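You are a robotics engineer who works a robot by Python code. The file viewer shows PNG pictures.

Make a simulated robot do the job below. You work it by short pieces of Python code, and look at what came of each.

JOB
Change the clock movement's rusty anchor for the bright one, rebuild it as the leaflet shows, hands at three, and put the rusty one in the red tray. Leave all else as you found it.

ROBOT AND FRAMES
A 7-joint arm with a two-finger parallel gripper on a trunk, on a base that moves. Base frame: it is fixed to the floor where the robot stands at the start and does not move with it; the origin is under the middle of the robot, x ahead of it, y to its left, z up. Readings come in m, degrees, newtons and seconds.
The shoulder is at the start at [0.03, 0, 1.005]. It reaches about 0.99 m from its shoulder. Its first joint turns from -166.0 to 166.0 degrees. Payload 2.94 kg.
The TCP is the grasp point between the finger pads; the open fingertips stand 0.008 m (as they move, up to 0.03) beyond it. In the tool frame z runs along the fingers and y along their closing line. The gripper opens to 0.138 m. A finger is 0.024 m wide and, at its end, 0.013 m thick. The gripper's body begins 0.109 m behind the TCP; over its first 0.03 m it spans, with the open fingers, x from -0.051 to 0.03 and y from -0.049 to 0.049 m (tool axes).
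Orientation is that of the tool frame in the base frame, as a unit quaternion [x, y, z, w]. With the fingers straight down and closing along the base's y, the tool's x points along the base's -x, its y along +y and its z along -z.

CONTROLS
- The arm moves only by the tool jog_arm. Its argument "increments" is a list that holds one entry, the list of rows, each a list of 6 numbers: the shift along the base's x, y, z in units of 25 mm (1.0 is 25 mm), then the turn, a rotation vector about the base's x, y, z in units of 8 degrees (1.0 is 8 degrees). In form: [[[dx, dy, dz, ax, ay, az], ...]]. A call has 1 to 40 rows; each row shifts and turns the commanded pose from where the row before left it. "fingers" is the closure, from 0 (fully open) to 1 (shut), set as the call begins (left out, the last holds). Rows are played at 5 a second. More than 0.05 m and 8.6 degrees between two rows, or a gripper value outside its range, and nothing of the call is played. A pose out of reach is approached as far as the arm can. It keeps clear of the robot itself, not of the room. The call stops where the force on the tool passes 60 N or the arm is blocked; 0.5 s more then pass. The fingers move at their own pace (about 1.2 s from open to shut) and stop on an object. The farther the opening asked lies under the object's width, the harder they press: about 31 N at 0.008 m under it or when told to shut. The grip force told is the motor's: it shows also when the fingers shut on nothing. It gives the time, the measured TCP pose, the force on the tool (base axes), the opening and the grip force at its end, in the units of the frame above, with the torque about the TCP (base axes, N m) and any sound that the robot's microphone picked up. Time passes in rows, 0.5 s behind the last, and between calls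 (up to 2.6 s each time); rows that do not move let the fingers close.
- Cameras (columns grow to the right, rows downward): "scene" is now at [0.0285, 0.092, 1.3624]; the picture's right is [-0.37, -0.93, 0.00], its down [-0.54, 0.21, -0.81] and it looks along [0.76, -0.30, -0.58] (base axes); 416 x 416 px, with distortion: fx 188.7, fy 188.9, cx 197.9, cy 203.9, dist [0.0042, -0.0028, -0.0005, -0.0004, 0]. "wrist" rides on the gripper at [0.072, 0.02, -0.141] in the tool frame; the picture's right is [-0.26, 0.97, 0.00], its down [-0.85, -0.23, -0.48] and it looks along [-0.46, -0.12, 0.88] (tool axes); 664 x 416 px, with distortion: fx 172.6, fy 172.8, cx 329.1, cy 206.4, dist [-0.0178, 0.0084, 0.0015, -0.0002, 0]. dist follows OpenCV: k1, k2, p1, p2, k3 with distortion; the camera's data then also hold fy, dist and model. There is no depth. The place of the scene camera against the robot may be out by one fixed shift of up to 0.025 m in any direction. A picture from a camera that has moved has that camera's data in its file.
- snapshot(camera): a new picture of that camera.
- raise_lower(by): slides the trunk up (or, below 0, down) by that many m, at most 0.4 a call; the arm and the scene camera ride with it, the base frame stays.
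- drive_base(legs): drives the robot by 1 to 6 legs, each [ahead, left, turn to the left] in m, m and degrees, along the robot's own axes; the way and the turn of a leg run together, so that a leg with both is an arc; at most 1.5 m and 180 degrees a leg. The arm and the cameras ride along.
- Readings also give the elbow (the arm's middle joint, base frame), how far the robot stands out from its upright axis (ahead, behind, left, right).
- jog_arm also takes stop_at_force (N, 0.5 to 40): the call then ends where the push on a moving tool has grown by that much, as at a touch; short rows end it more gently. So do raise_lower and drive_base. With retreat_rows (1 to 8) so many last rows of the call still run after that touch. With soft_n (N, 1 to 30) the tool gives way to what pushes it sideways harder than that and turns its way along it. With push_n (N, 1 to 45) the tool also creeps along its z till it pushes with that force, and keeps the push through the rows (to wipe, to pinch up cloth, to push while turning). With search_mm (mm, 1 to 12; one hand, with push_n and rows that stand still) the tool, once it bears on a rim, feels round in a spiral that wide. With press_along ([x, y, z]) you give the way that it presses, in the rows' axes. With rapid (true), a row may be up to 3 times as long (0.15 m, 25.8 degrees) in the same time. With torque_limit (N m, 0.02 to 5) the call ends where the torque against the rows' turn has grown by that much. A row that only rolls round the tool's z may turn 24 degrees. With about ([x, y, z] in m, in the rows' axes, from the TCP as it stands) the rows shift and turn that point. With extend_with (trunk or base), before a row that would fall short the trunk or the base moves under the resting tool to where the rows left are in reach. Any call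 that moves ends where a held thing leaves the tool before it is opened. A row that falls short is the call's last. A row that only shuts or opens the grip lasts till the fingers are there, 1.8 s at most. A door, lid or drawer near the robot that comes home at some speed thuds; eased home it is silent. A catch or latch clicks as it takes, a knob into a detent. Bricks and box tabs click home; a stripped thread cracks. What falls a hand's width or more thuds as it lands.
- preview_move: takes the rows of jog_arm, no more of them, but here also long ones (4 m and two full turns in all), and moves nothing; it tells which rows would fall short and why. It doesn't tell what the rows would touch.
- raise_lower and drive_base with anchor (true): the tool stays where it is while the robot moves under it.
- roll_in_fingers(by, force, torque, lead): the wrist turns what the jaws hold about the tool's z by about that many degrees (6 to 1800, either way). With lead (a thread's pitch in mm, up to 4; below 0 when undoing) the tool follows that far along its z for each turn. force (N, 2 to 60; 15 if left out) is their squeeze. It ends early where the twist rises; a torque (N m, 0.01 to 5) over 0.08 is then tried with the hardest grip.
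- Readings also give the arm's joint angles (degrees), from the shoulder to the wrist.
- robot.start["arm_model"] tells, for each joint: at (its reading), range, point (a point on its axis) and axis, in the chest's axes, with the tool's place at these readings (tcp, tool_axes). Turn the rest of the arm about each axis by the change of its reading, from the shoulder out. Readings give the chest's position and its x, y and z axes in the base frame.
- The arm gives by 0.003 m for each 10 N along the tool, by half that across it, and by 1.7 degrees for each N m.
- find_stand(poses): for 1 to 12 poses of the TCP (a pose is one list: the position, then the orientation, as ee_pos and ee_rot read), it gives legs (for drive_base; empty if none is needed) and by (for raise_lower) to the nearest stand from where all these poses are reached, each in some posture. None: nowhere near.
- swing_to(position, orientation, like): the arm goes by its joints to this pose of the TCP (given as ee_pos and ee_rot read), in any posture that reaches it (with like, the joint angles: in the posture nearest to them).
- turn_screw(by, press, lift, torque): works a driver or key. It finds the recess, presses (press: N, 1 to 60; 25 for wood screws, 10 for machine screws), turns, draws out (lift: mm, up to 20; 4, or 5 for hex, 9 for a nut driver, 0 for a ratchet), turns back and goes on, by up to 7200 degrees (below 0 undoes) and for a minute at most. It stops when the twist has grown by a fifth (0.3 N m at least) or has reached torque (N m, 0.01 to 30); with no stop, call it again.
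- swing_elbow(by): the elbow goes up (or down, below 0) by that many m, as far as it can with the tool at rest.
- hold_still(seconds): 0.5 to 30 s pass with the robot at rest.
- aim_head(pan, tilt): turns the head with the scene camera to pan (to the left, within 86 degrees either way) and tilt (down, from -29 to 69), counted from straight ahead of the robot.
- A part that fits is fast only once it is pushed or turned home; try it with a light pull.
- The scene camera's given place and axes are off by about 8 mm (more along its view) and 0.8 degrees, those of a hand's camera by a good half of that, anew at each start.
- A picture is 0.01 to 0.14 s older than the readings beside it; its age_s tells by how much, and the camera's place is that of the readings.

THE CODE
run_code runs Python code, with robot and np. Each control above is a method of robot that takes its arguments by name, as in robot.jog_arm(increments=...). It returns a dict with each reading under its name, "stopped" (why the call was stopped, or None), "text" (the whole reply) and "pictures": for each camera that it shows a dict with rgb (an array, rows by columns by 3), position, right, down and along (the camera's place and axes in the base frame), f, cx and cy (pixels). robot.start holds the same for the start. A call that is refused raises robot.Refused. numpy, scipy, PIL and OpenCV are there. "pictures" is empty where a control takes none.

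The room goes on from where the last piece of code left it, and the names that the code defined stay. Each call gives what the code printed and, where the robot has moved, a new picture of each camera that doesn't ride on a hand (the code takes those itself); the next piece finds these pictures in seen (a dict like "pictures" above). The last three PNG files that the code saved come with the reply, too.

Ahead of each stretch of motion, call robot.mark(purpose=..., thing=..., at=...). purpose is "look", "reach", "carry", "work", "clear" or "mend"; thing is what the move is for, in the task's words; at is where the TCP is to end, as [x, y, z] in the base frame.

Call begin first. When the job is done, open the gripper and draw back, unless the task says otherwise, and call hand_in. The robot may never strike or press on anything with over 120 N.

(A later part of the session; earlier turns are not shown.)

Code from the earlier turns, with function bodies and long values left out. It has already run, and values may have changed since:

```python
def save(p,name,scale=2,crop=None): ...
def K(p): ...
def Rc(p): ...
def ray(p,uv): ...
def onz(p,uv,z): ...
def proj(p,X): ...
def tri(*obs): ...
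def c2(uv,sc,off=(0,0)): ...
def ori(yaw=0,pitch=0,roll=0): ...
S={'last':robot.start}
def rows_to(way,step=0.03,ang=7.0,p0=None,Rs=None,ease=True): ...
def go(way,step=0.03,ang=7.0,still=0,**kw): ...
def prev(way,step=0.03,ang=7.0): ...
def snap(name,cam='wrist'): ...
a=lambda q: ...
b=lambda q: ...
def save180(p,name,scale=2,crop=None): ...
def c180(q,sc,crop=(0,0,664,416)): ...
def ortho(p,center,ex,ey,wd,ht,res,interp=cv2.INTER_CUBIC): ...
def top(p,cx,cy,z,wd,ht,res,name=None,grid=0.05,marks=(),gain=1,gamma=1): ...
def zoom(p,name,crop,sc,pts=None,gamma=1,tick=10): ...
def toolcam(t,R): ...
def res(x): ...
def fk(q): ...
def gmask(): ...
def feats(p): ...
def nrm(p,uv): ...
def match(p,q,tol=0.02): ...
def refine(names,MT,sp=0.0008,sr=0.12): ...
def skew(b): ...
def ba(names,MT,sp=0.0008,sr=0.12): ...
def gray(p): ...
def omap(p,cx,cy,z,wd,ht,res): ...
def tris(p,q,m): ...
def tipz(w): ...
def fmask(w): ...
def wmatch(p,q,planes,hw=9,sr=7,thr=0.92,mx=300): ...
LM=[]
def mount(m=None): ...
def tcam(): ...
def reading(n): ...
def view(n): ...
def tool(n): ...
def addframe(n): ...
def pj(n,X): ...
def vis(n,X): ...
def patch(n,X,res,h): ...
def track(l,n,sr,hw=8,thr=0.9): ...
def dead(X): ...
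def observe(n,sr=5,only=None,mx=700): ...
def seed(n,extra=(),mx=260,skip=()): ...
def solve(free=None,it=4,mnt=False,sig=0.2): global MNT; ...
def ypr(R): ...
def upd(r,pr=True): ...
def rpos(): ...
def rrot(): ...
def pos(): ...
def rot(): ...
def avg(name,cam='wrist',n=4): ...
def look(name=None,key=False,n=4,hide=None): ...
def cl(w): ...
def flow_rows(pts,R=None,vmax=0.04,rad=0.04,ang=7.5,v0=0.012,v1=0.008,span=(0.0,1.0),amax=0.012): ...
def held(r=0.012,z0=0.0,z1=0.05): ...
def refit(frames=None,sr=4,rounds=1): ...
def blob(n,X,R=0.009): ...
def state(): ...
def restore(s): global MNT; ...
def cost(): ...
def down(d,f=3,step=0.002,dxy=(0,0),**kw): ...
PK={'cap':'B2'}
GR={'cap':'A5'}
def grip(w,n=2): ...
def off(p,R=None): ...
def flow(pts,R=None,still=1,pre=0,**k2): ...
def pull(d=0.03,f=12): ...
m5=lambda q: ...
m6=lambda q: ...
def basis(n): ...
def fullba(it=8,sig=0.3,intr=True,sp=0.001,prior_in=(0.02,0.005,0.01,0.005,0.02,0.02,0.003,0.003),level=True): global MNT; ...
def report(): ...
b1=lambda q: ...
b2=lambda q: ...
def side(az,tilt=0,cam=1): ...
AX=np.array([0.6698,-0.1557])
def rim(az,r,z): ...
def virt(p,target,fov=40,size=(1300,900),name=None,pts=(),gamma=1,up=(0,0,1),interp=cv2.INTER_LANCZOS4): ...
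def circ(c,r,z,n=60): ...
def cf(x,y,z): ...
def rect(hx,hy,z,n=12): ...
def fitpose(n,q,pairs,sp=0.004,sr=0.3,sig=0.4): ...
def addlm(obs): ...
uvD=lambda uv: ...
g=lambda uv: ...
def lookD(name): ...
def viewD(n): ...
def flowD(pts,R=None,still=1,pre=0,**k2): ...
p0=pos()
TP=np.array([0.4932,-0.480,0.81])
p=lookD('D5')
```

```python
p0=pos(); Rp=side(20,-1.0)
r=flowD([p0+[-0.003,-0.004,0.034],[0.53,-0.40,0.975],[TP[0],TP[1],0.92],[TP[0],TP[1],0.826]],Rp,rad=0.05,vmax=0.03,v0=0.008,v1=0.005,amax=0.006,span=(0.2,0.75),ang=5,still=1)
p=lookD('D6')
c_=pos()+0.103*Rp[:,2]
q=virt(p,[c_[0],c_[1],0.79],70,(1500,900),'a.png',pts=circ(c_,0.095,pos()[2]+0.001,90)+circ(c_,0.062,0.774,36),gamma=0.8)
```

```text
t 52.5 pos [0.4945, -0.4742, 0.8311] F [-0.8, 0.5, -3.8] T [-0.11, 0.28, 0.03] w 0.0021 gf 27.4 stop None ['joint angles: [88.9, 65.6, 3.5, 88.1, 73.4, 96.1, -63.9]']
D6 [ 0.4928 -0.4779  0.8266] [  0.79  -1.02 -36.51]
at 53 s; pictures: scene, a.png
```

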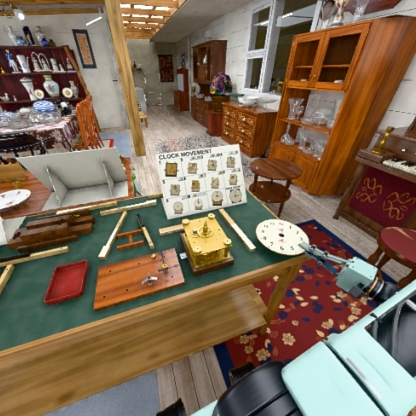

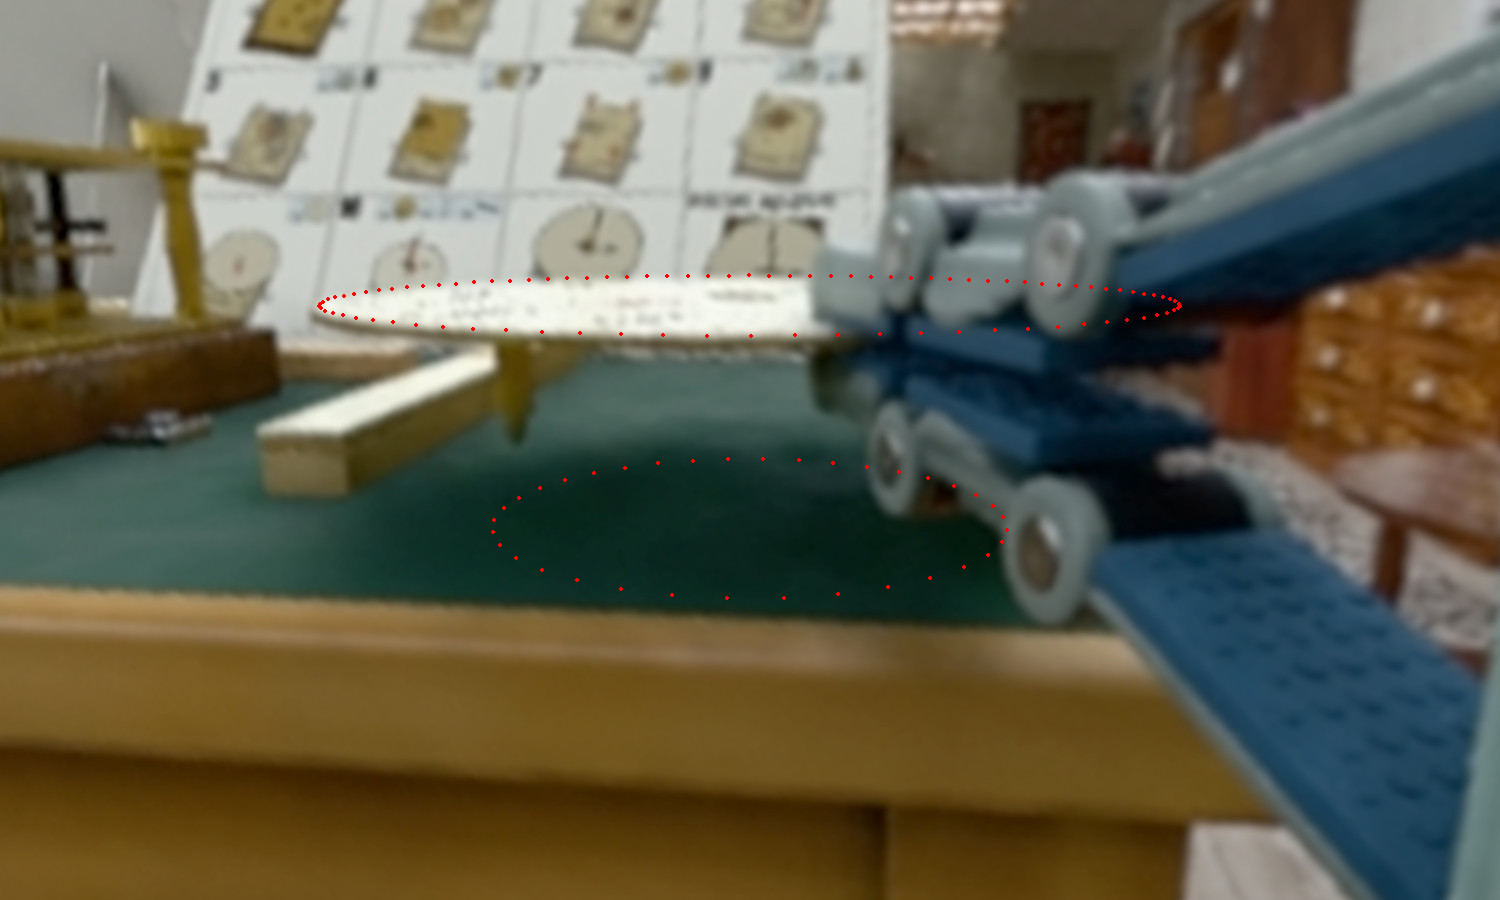

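```python
r=down(0.026,f=3.0)
r2=upd(robot.hold_still(seconds=0.5)) if False else None
p=lookD('D7')
c_=pos()+0.103*Rp[:,2]
q=virt(p,[c_[0],c_[1],0.79],70,(1500,900),'a.png',pts=circ(c_,0.095,pos()[2]+0.001,90)+circ(c_,0.062,0.774,36),gamma=0.8)
```

```text
t 54.9 pos [0.4949, -0.4767, 0.8166] F [-0.5, 0.5, -1.3] T [-0.1, 0.2, -0.04] w 0.0021 gf 27.6 stop stopped in row 10: the force on the tool changed by as much as was asked; the commanded pose now lies on the row's line, as far along as the tool got ['joint angles: [88.9, 67.7, 3.6, 86.6, 73.3, 95.9, -64.4]', "stopped in row 10: the force on the tool changed by as much as was asked; the commanded pose now lies on the row's line, as far along as the tool got"]
D7 [ 0.4931 -0.4807  0.8127] [  0.84  -1.09 -36.49]
at 55 s; pictures: scene, a.png
```

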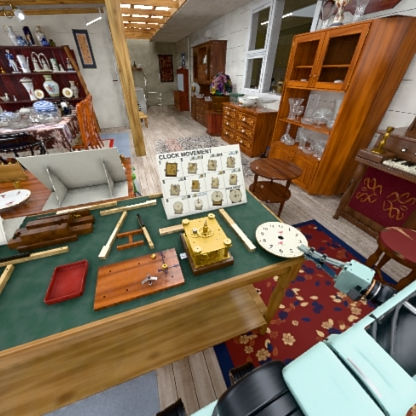

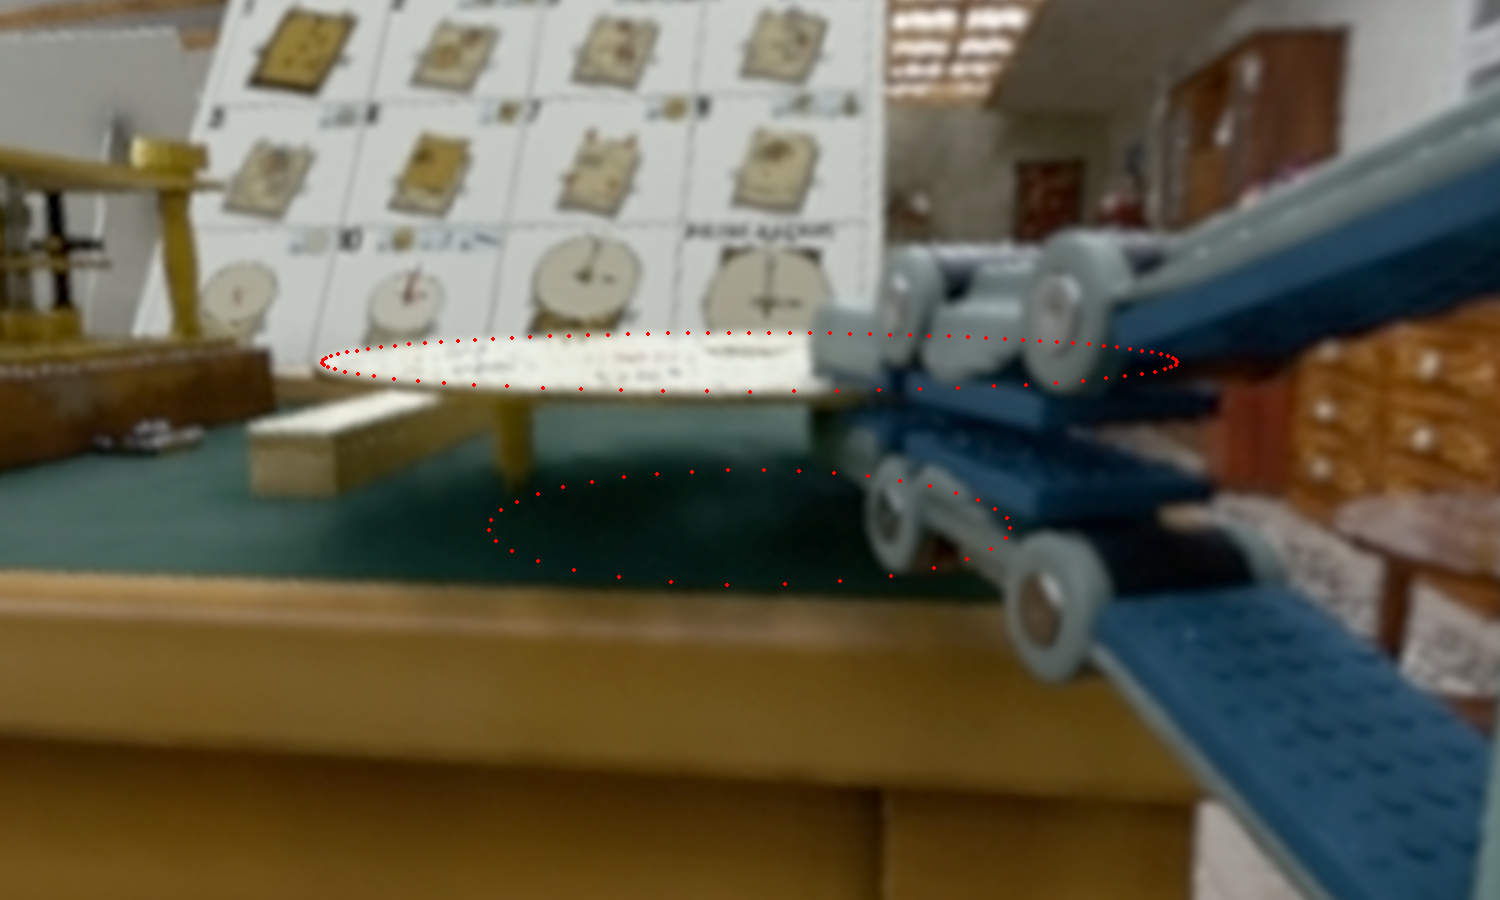

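```python
robot.mark(purpose='clear',thing='dial',at=list(pos()-0.055*side(20)[:,2]))
r=go([(pos(),side(20,0.4))],still=3,fingers=cl(0.016))
p=lookD('D8')
c_=pos()+0.103*Rp[:,2]
q=virt(p,[c_[0],c_[1],0.79],70,(1500,900),'a.png',pts=circ(c_,0.095,pos()[2]+0.001,90),gamma=0.8)
```

```text
t 55.8 pos [0.4969, -0.475, 0.8158] F [0.2, -0.2, 0.0] T [0.01, 0.0, -0.01] w 0.016 gf 0.1 stop None ['mean force: [-0.42, -0.22, 0.29]', 'joint angles: [88.6, 66.8, 3.2, 87.3, 73.1, 95.0, -64.4]']
D8 [ 0.494  -0.4789  0.8122] [ -0.07  -0.05 -36.53]
at 56 s; pictures: scene, a.png
```

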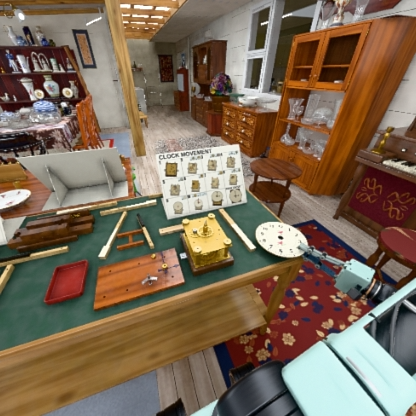

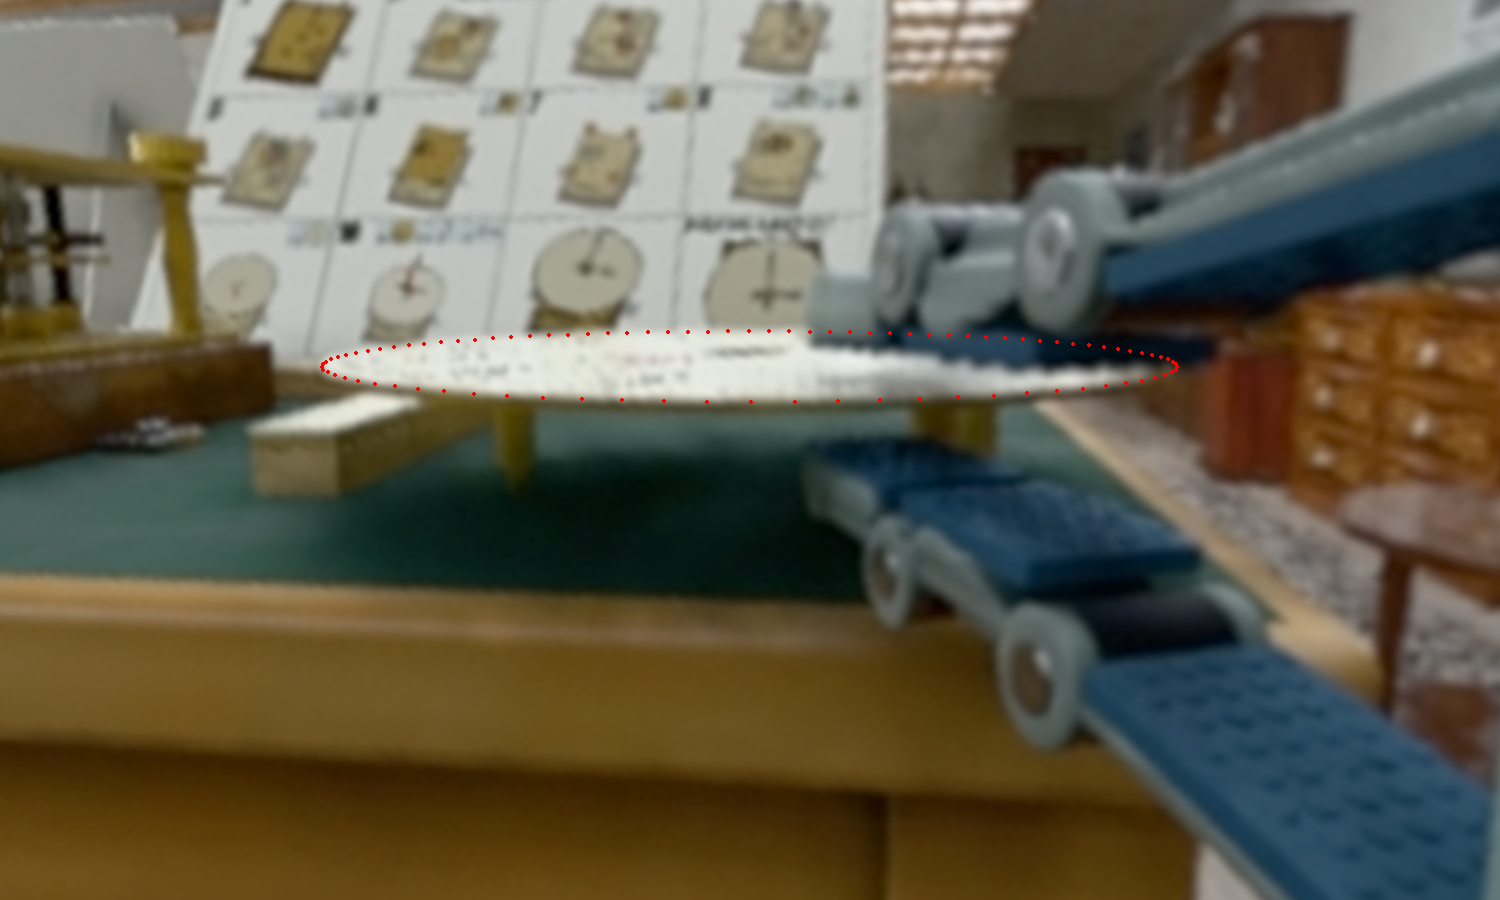

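```python
for l in LM:
    if np.hypot(l['X'][0]-0.67,l['X'][1]+0.156)<0.11 and l['X'][2]>0.885: l['off']=True
p0=pos(); zb=side(20)[:,2]
r=flowD([p0-0.05*zb],None,vmax=0.016,v0=0.008,v1=0.016,still=0)
p=lookD('D9')
robot.mark(purpose='reach',thing='cannon pinion and hour wheel',at=[AX[0],AX[1],0.94])
S.pop('est'); p0=pos()
pts=[p0-0.012*zb+[0,0,0.09],[0.58,-0.28,1.02],[AX[0],AX[1],1.02],[AX[0],AX[1],0.985]]
print(robot.preview_move(increments=[flow_rows(pts,ori(0,0),rad=0.06,span=(0.15,0.85),ang=8)])['text'])
r=flowD(pts,ori(0,0),rad=0.06,span=(0.15,0.85),ang=8,still=1,fingers=cl(0.028))
EXTRA=[(0.585,0.755,-0.222,-0.088,0.870)]; SKIP=[(0.56,0.78,-0.26,-0.06,0.90),(0.49,0.69,-0.55,-0.34,0.82)]
p=look('H1',key=False)
save180(p,'a.png',2); top(p,0.67,-0.156,0.870,0.2,0.2,0.00018,'b.png',grid=0.02)
```

```text
t 57.0 pos [0.4498, -0.492, 0.8154] F [-0.1, 0.4, -0.2] T [0.01, -0.05, 0.0] w 0.016 gf 0.0 stop None ['joint angles: [92.2, 68.1, 1.3, 83.3, 70.1, 99.2, -62.9]']
D9 [ 0.4472 -0.4965  0.8124] [ -0.1   -0.02 -36.5 ]
every row is in reach
t 61.3 pos [0.6686, -0.1552, 0.9857] F [-0.5, -0.4, -1.0] T [-0.01, 0.0, -0.01] w 0.028 gf 0.0 stop None ['joint angles: [25.8, 16.7, 15.2, 93.0, -4.9, 71.0, -9.7]']
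H1 TCP [ 0.6687 -0.1546  0.9871] ypr [-0.06 -0.14 -0.45] vs reading [0.3 0.4 0.8] n 500 sd [0.11 0.11 0.07]
at 61 s; pictures: scene, a.png, b.png
```

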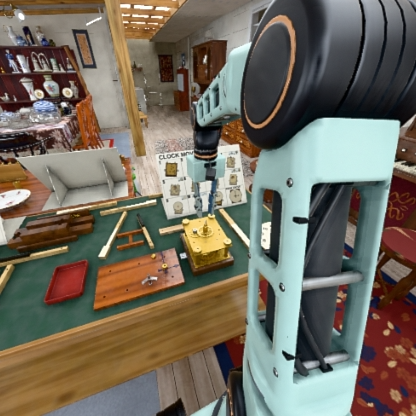

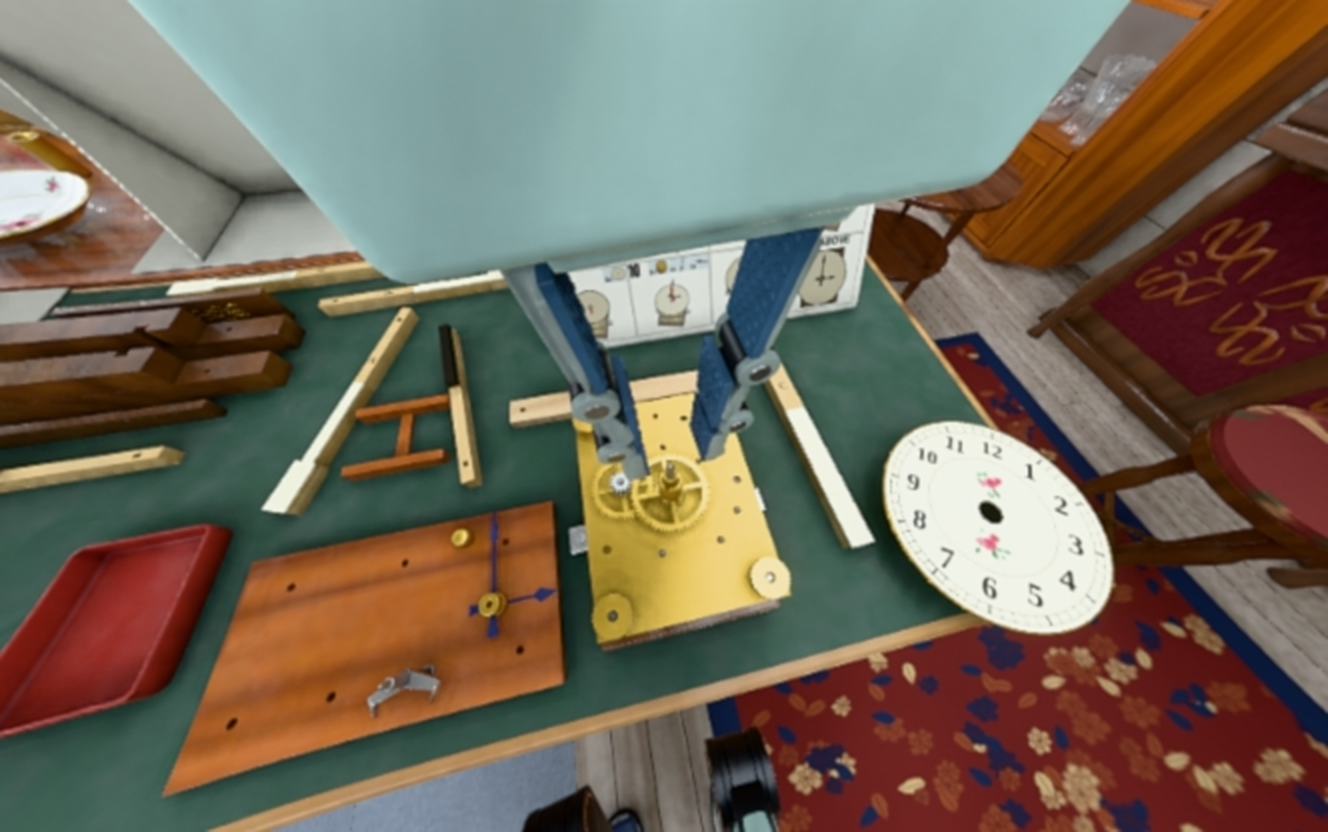

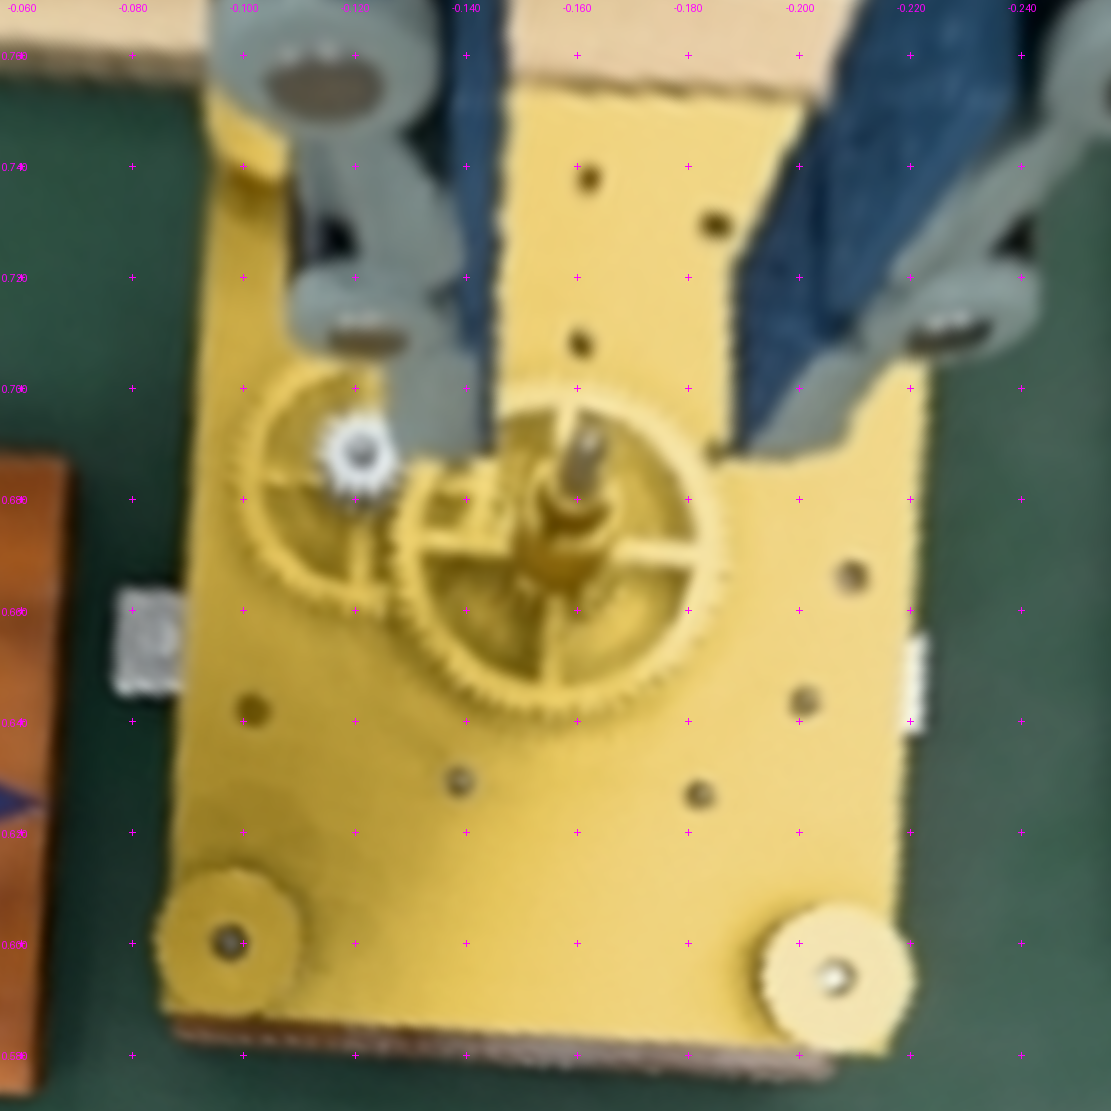

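```python
EXTRA=[(0.585,0.755,-0.222,-0.088,0.870),(0.50,0.68,-0.535,-0.355,0.8135)]
for l in seed('H1',extra=EXTRA,skip=SKIP):
    if np.hypot(l['X'][0]-0.675,l['X'][1]+0.145)<0.05: l['off']=True
r=flow([[AX[0],AX[1],0.9405]],ori(0,0),vmax=0.016,v1=0.005,still=1)
p=look('H2')
zoom(p,'a.png',(280,135,380,235),11,tick=5,pts=proj(p,[[AX[0],AX[1],0.9315]]+circ(AX,0.0045,0.915,12)+circ(AX,0.0065,0.905,12)))
```

```text
t 62.5 pos [0.6701, -0.1545, 0.94] F [-0.3, -0.6, 0.4] T [-0.02, -0.01, -0.03] w 0.028 gf 0.1 stop None ['joint angles: [25.7, 19.1, 14.7, 97.4, -5.1, 64.2, -9.6]']
H2 TCP [ 0.6698 -0.1556  0.9409] ypr [-0.08  0.    0.11] vs reading [ 0.7 -0.9  0.8] n 468 sd [0.08 0.1  0.06]
at 63 s; pictures: scene, a.png
```

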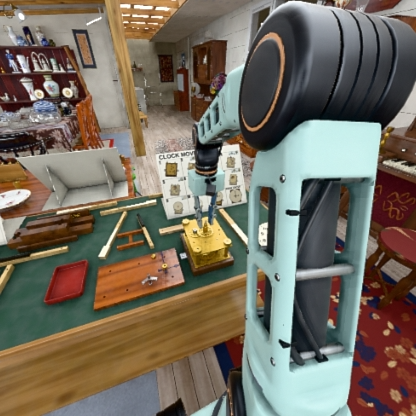

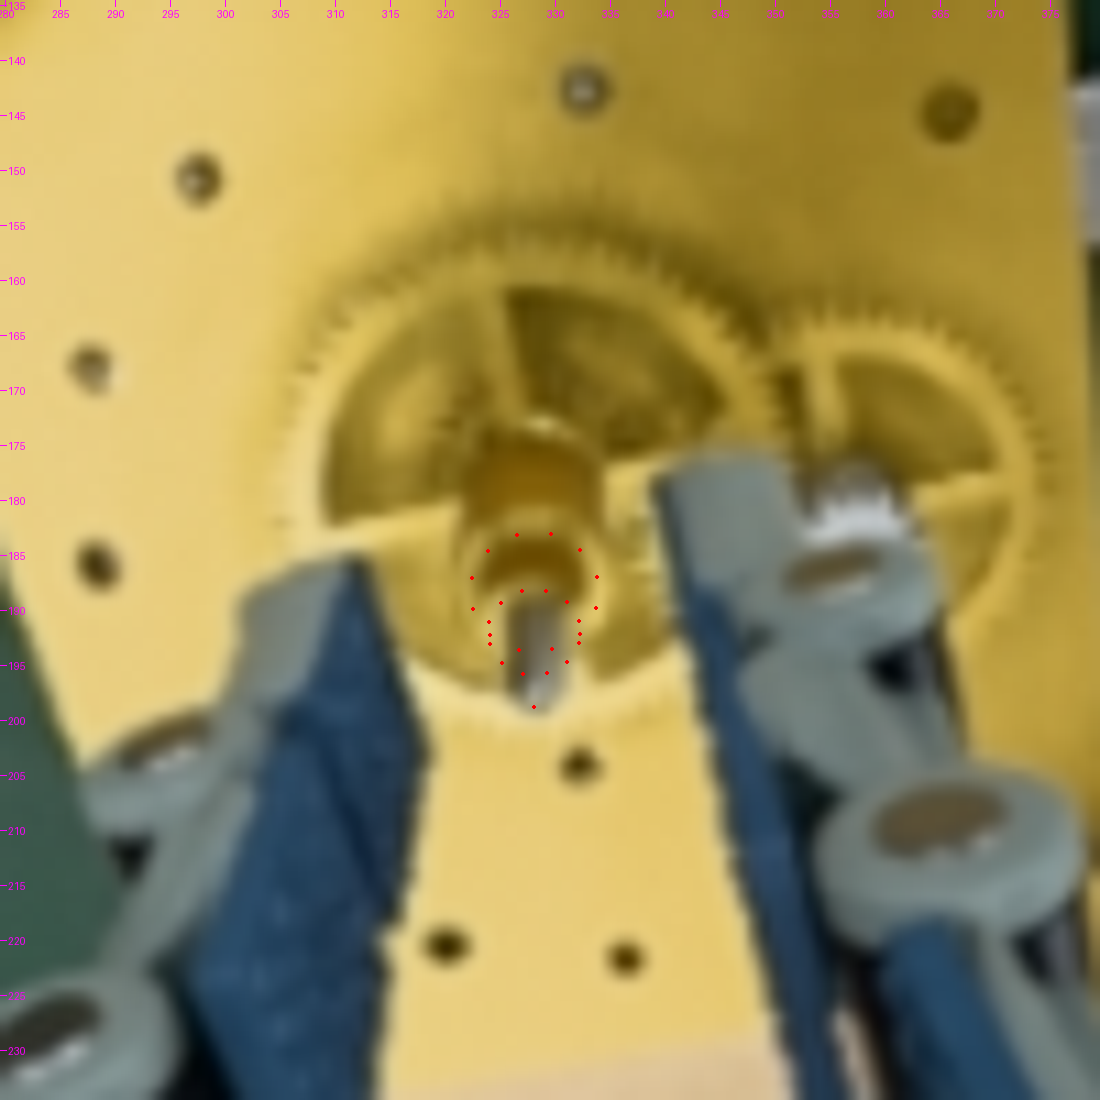

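```python
r=upd(robot.jog_arm(increments=[[[0.]*6]*4],fingers=1.0))
p=look('H3')
zoom(p,'a.png',(280,135,380,235),11,tick=5)
```

```text
t 63.9 pos [0.6703, -0.1547, 0.9398] F [-0.1, 0.0, 0.1] T [-0.01, 0.01, -0.01] w 0.0106 gf 30.8 stop None ['mean force: [0.12, 0.13, 0.38]', 'joint angles: [25.7, 19.1, 14.7, 97.4, -5.1, 64.1, -9.6]']
H3 TCP [ 0.6701 -0.1559  0.9406] ypr [-0.07  0.03  0.07] vs reading [ 0.8 -1.1  0.7] n 463 sd [0.07 0.08 0.04]
at 64 s; pictures: scene, a.png
```

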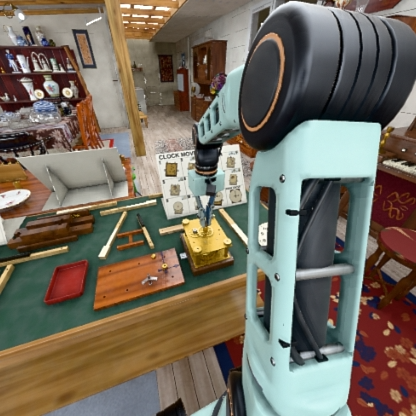

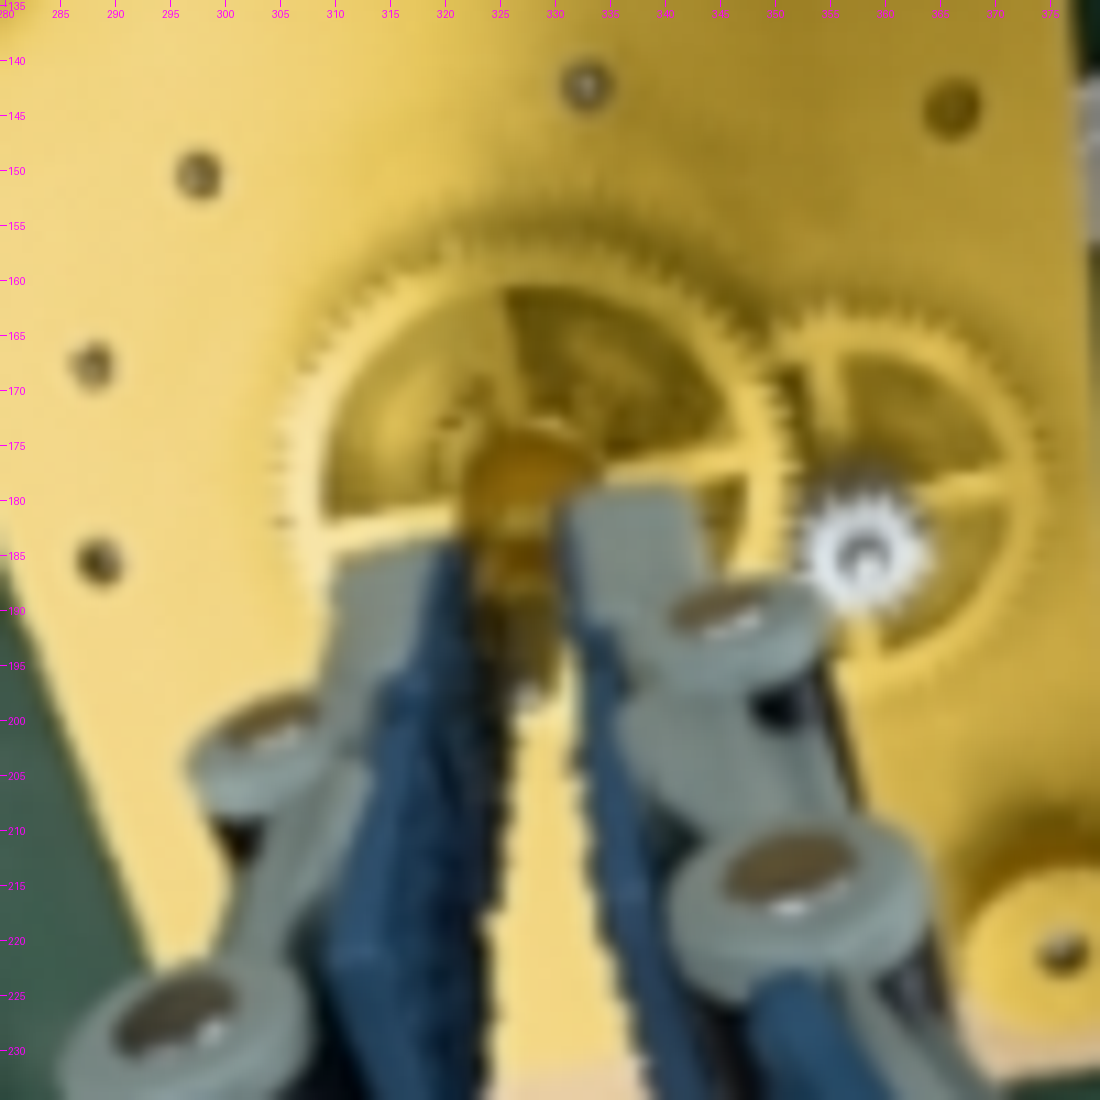

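```python
GR['cannon']='H3'
robot.mark(purpose='work',thing='cannon pinion and hour wheel',at=[AX[0],AX[1],1.012])
r=pull(0.072,f=12)
p=look('H4')
zoom(p,'a.png',(280,135,380,235),11,tick=5)
s_=avg('s4','scene'); save(s_,'b.png',12,(170,190,250,270))
```

```text
t 67.5 pos [0.6695, -0.1564, 1.0125] F [-0.7, -0.2, -1.7] T [0.01, 0.02, -0.02] w 0.0106 gf 31.2 stop None ['joint angles: [25.7, 16.0, 14.6, 89.4, -4.0, 75.1, -10.7]']
H4 TCP [ 0.6699 -0.1564  1.0134] ypr [-0.08  0.04  0.09] vs reading [ 0.5 -0.4  0.2] n 544 sd [0.09 0.11 0.07]
at 68 s; pictures: scene, a.png, b.png
```

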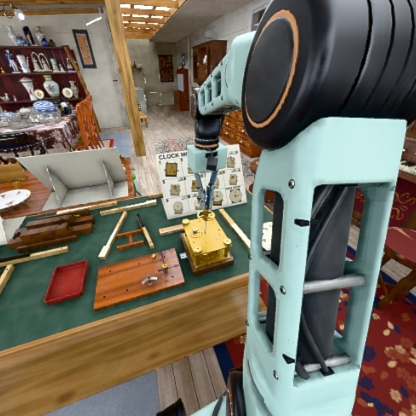

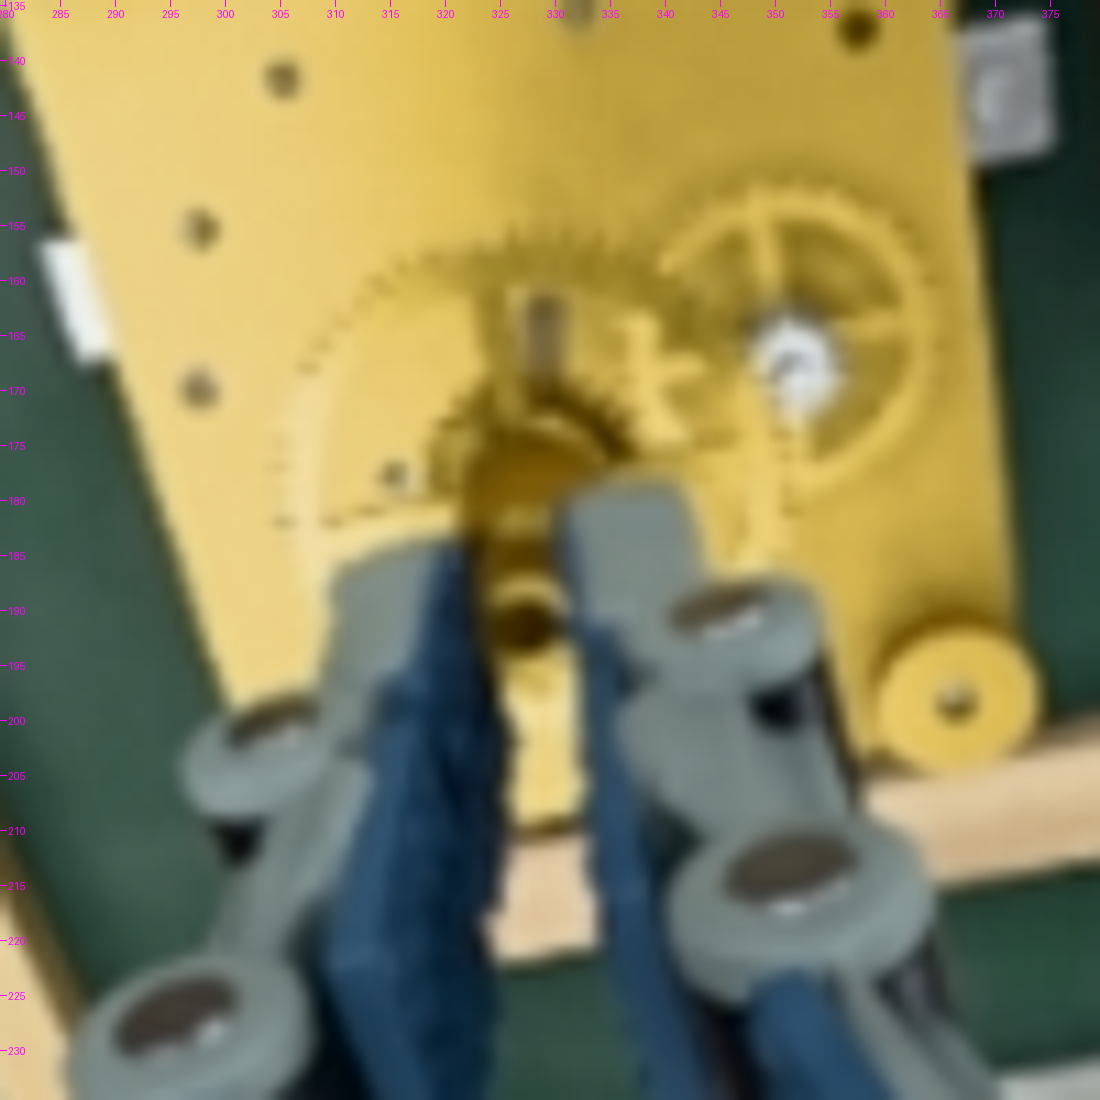

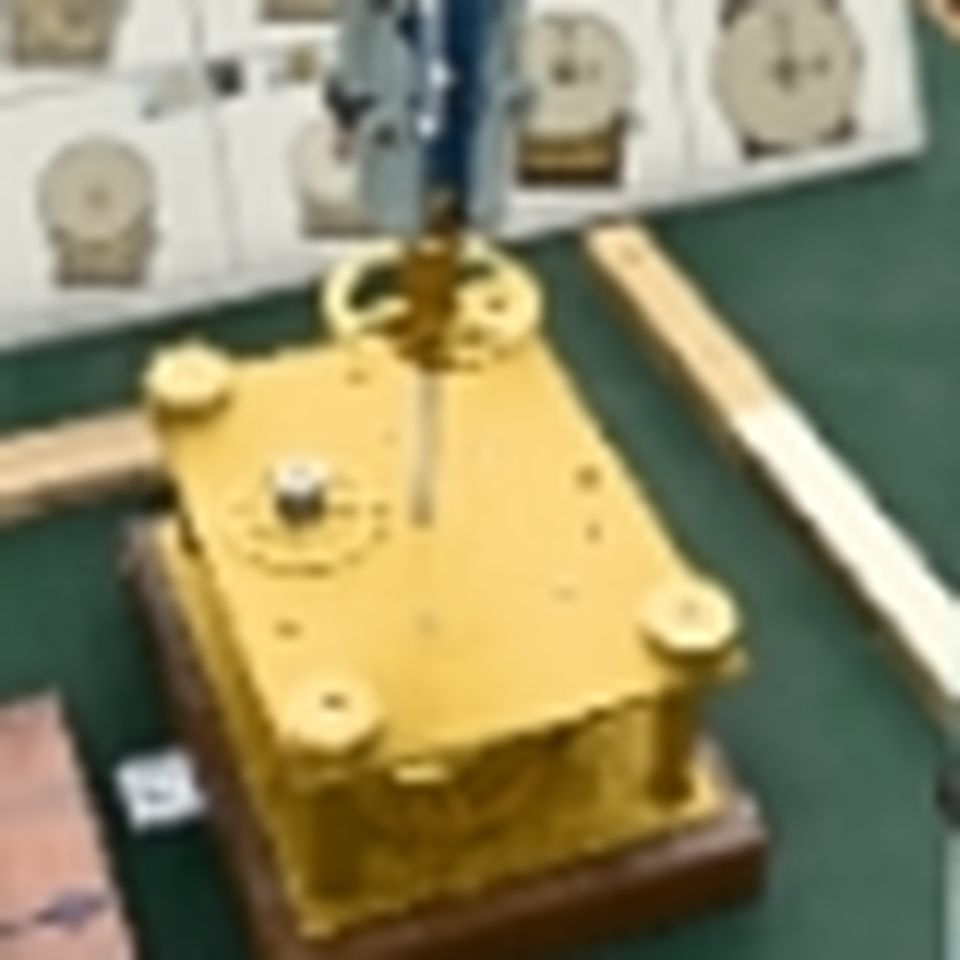

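```python
robot.mark(purpose='carry',thing='cannon pinion and hour wheel',at=[0.758,-0.022,0.846])
r=flow([[0.685,-0.135,1.02],[0.758,-0.022,1.0],[0.758,-0.022,0.858]],ori(0,0),rad=0.06,vmax=0.03,amax=0.008,v0=0.008,v1=0.006,still=0)
r=down(0.02,f=2.5)
SKIP=[(0.56,0.78,-0.26,-0.06,0.90),(0.72,0.80,-0.06,0.02,0.82),(0.49,0.69,-0.55,-0.34,0.82)]
p=look('H5',key=True)
save180(p,'a.png',2); zoom(p,'b.png',(280,135,380,235),11,tick=5)
```

```text
t 70.4 pos [0.7608, -0.0215, 0.8592] F [0.3, -0.6, -1.2] T [-0.02, -0.02, -0.03] w 0.0106 gf 31.2 stop None ['joint angles: [9.8, 36.1, 17.3, 85.5, -11.4, 60.2, 9.5]']
t 72.6 pos [0.7595, -0.0222, 0.8469] F [0.0, 0.4, -0.1] T [-0.01, -0.02, 0.0] w 0.0106 gf 30.9 stop stopped in row 8: the force on the tool changed by as much as was asked; the commanded pose now lies on the row's line, as far along as the tool got ['joint angles: [9.7, 36.9, 17.0, 86.4, -11.7, 58.5, 9.7]', "stopped in row 8: the force on the tool changed by as much as was asked; the commanded pose now lies on the row's line, as far along as the tool got"]
H5 TCP [ 0.7594 -0.0227  0.8463] ypr [ 0.42 -0.09  0.08] vs reading [-0.4 -0.6 -0.3] n 148 sd [0.17 0.17 0.19]
at 73 s; pictures: scene, a.png, b.png
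```

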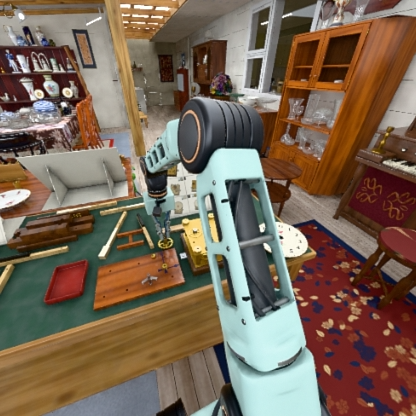

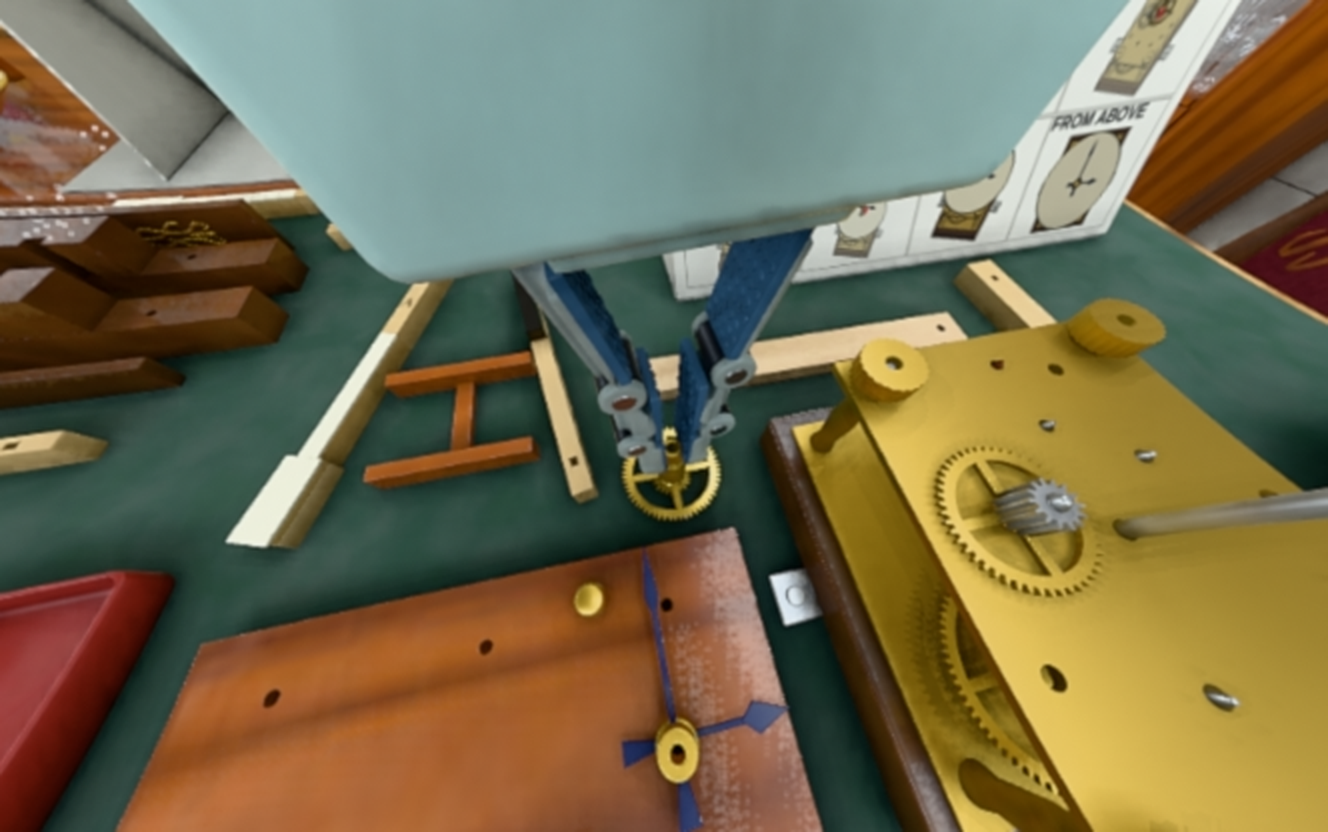

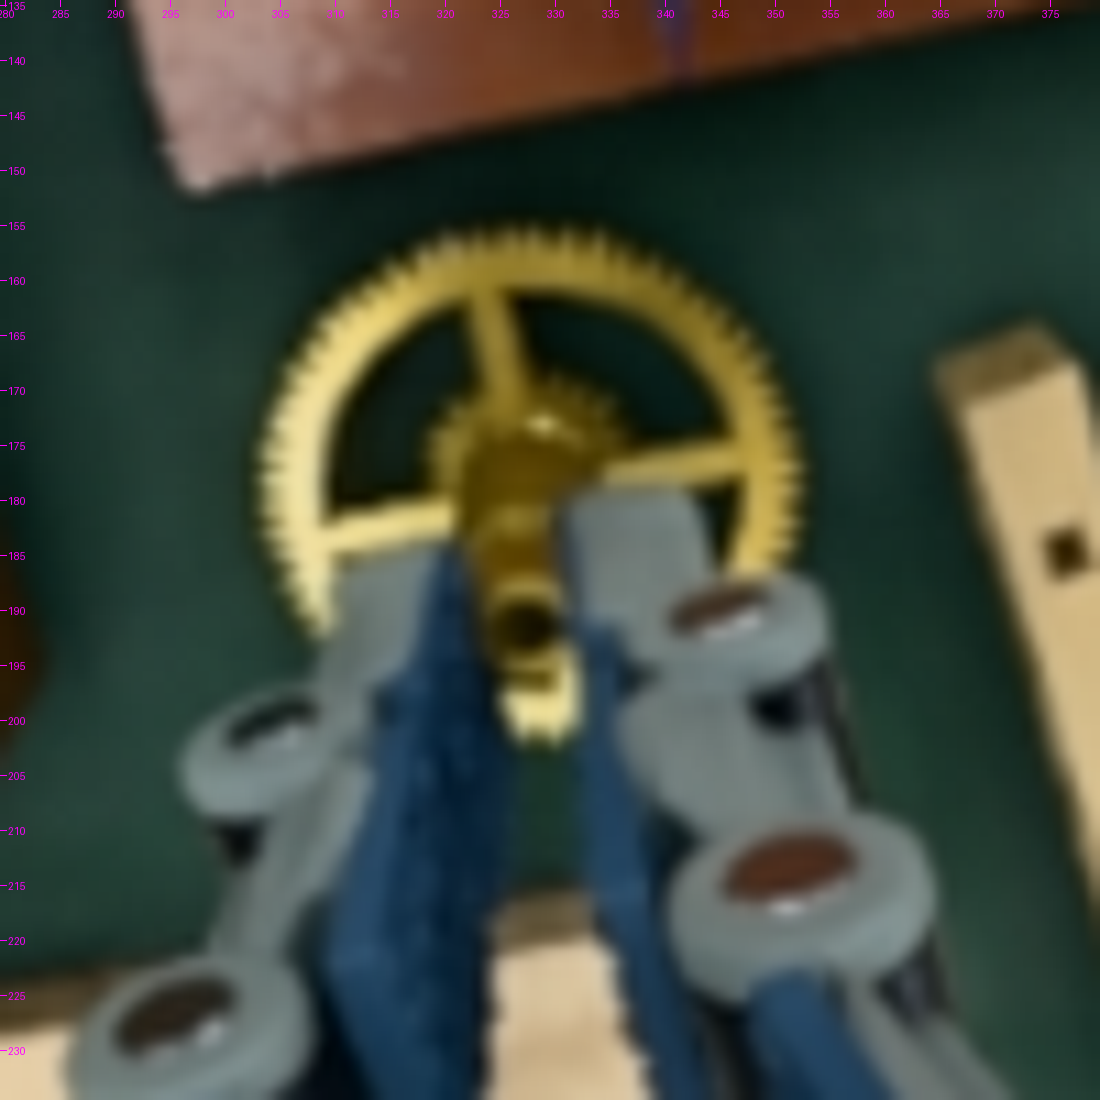

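```python
PK['cannon']='H5'
H1,H4,H5=view('H1'),view('H4'),view('H5')
print('BL',tri((H5,c180((892,364),2)),(H4,(366.3,198.5))),cf(0.073,0.052,0.883))
print('BR',onz(H5,c180((1126,319),2),0.883),cf(0.073,-0.052,0.883))
NUT={'BL':cf(0.073,0.052,0.883),'BR':cf(0.073,-0.052,0.883),'FL':cf(-0.073,0.052,0.883),'FR':cf(-0.073,-0.052,0.883)}
robot.mark(purpose='clear',thing='cannon pinion and hour wheel',at=[0.759,-0.023,0.89])
p0=pos()
r=flow([[p0[0],p0[1],0.885]],None,pre=3,still=0,v0=0.006,v1=0.02,fingers=cl(0.028))
p=look('H6',key=True)
n_=NUT['BL']; robot.mark(purpose='reach',thing='back left nut',at=[n_[0],n_[1],0.907])
r=flow([[p0[0],p0[1]-0.005,0.95],[n_[0],n_[1],0.955],[n_[0],n_[1],0.921]],ori(0,0),rad=0.035,fingers=cl(0.042),v0=0.02,v1=0.006)
p=look('N1',key=True)
top(p,n_[0],n_[1],0.883,0.1,0.1,0.0001,'b.png',grid=0.01,marks=[(n_[0],n_[1],0.0135)])
top(view('H6'),0.759,-0.023,0.82,0.1,0.1,0.00015,'a.png',grid=0.01)
```

```text
BL (array([ 0.7445, -0.1078,  0.8817]), [0.0, 0.0]) [ 0.7458 -0.1083  0.883 ]
BR [ 0.7386 -0.2123  0.883 ] [ 0.7395 -0.2121  0.883 ]
t 74.7 pos [0.7595, -0.0231, 0.8829] F [-1.9, -0.1, -0.3] T [0.02, 0.02, -0.02] w 0.0284 gf 0.1 stop None ['joint angles: [10.0, 34.2, 17.4, 84.1, -10.7, 63.3, 8.8]']
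H6 TCP [ 0.759  -0.0234  0.8847] ypr [ 0.47 -0.03  0.07] vs reading [-0.2 -0.2  0.1] n 258 sd [0.1  0.13 0.17]
t 76.5 pos [0.746, -0.1073, 0.9199] F [0.3, -0.7, 0.1] T [0.01, 0.0, -0.03] w 0.0423 gf 0.0 stop None ['joint angles: [17.7, 30.6, 15.7, 83.4, -8.7, 67.3, -0.8]']
N1 TCP [ 0.7463 -0.1077  0.9216] ypr [-0.03 -0.11 -0.17] vs reading [ 0.1 -0.4  0.4] n 278 sd [0.1  0.11 0.07]
at 77 s; pictures: scene, b.png, a.png
```

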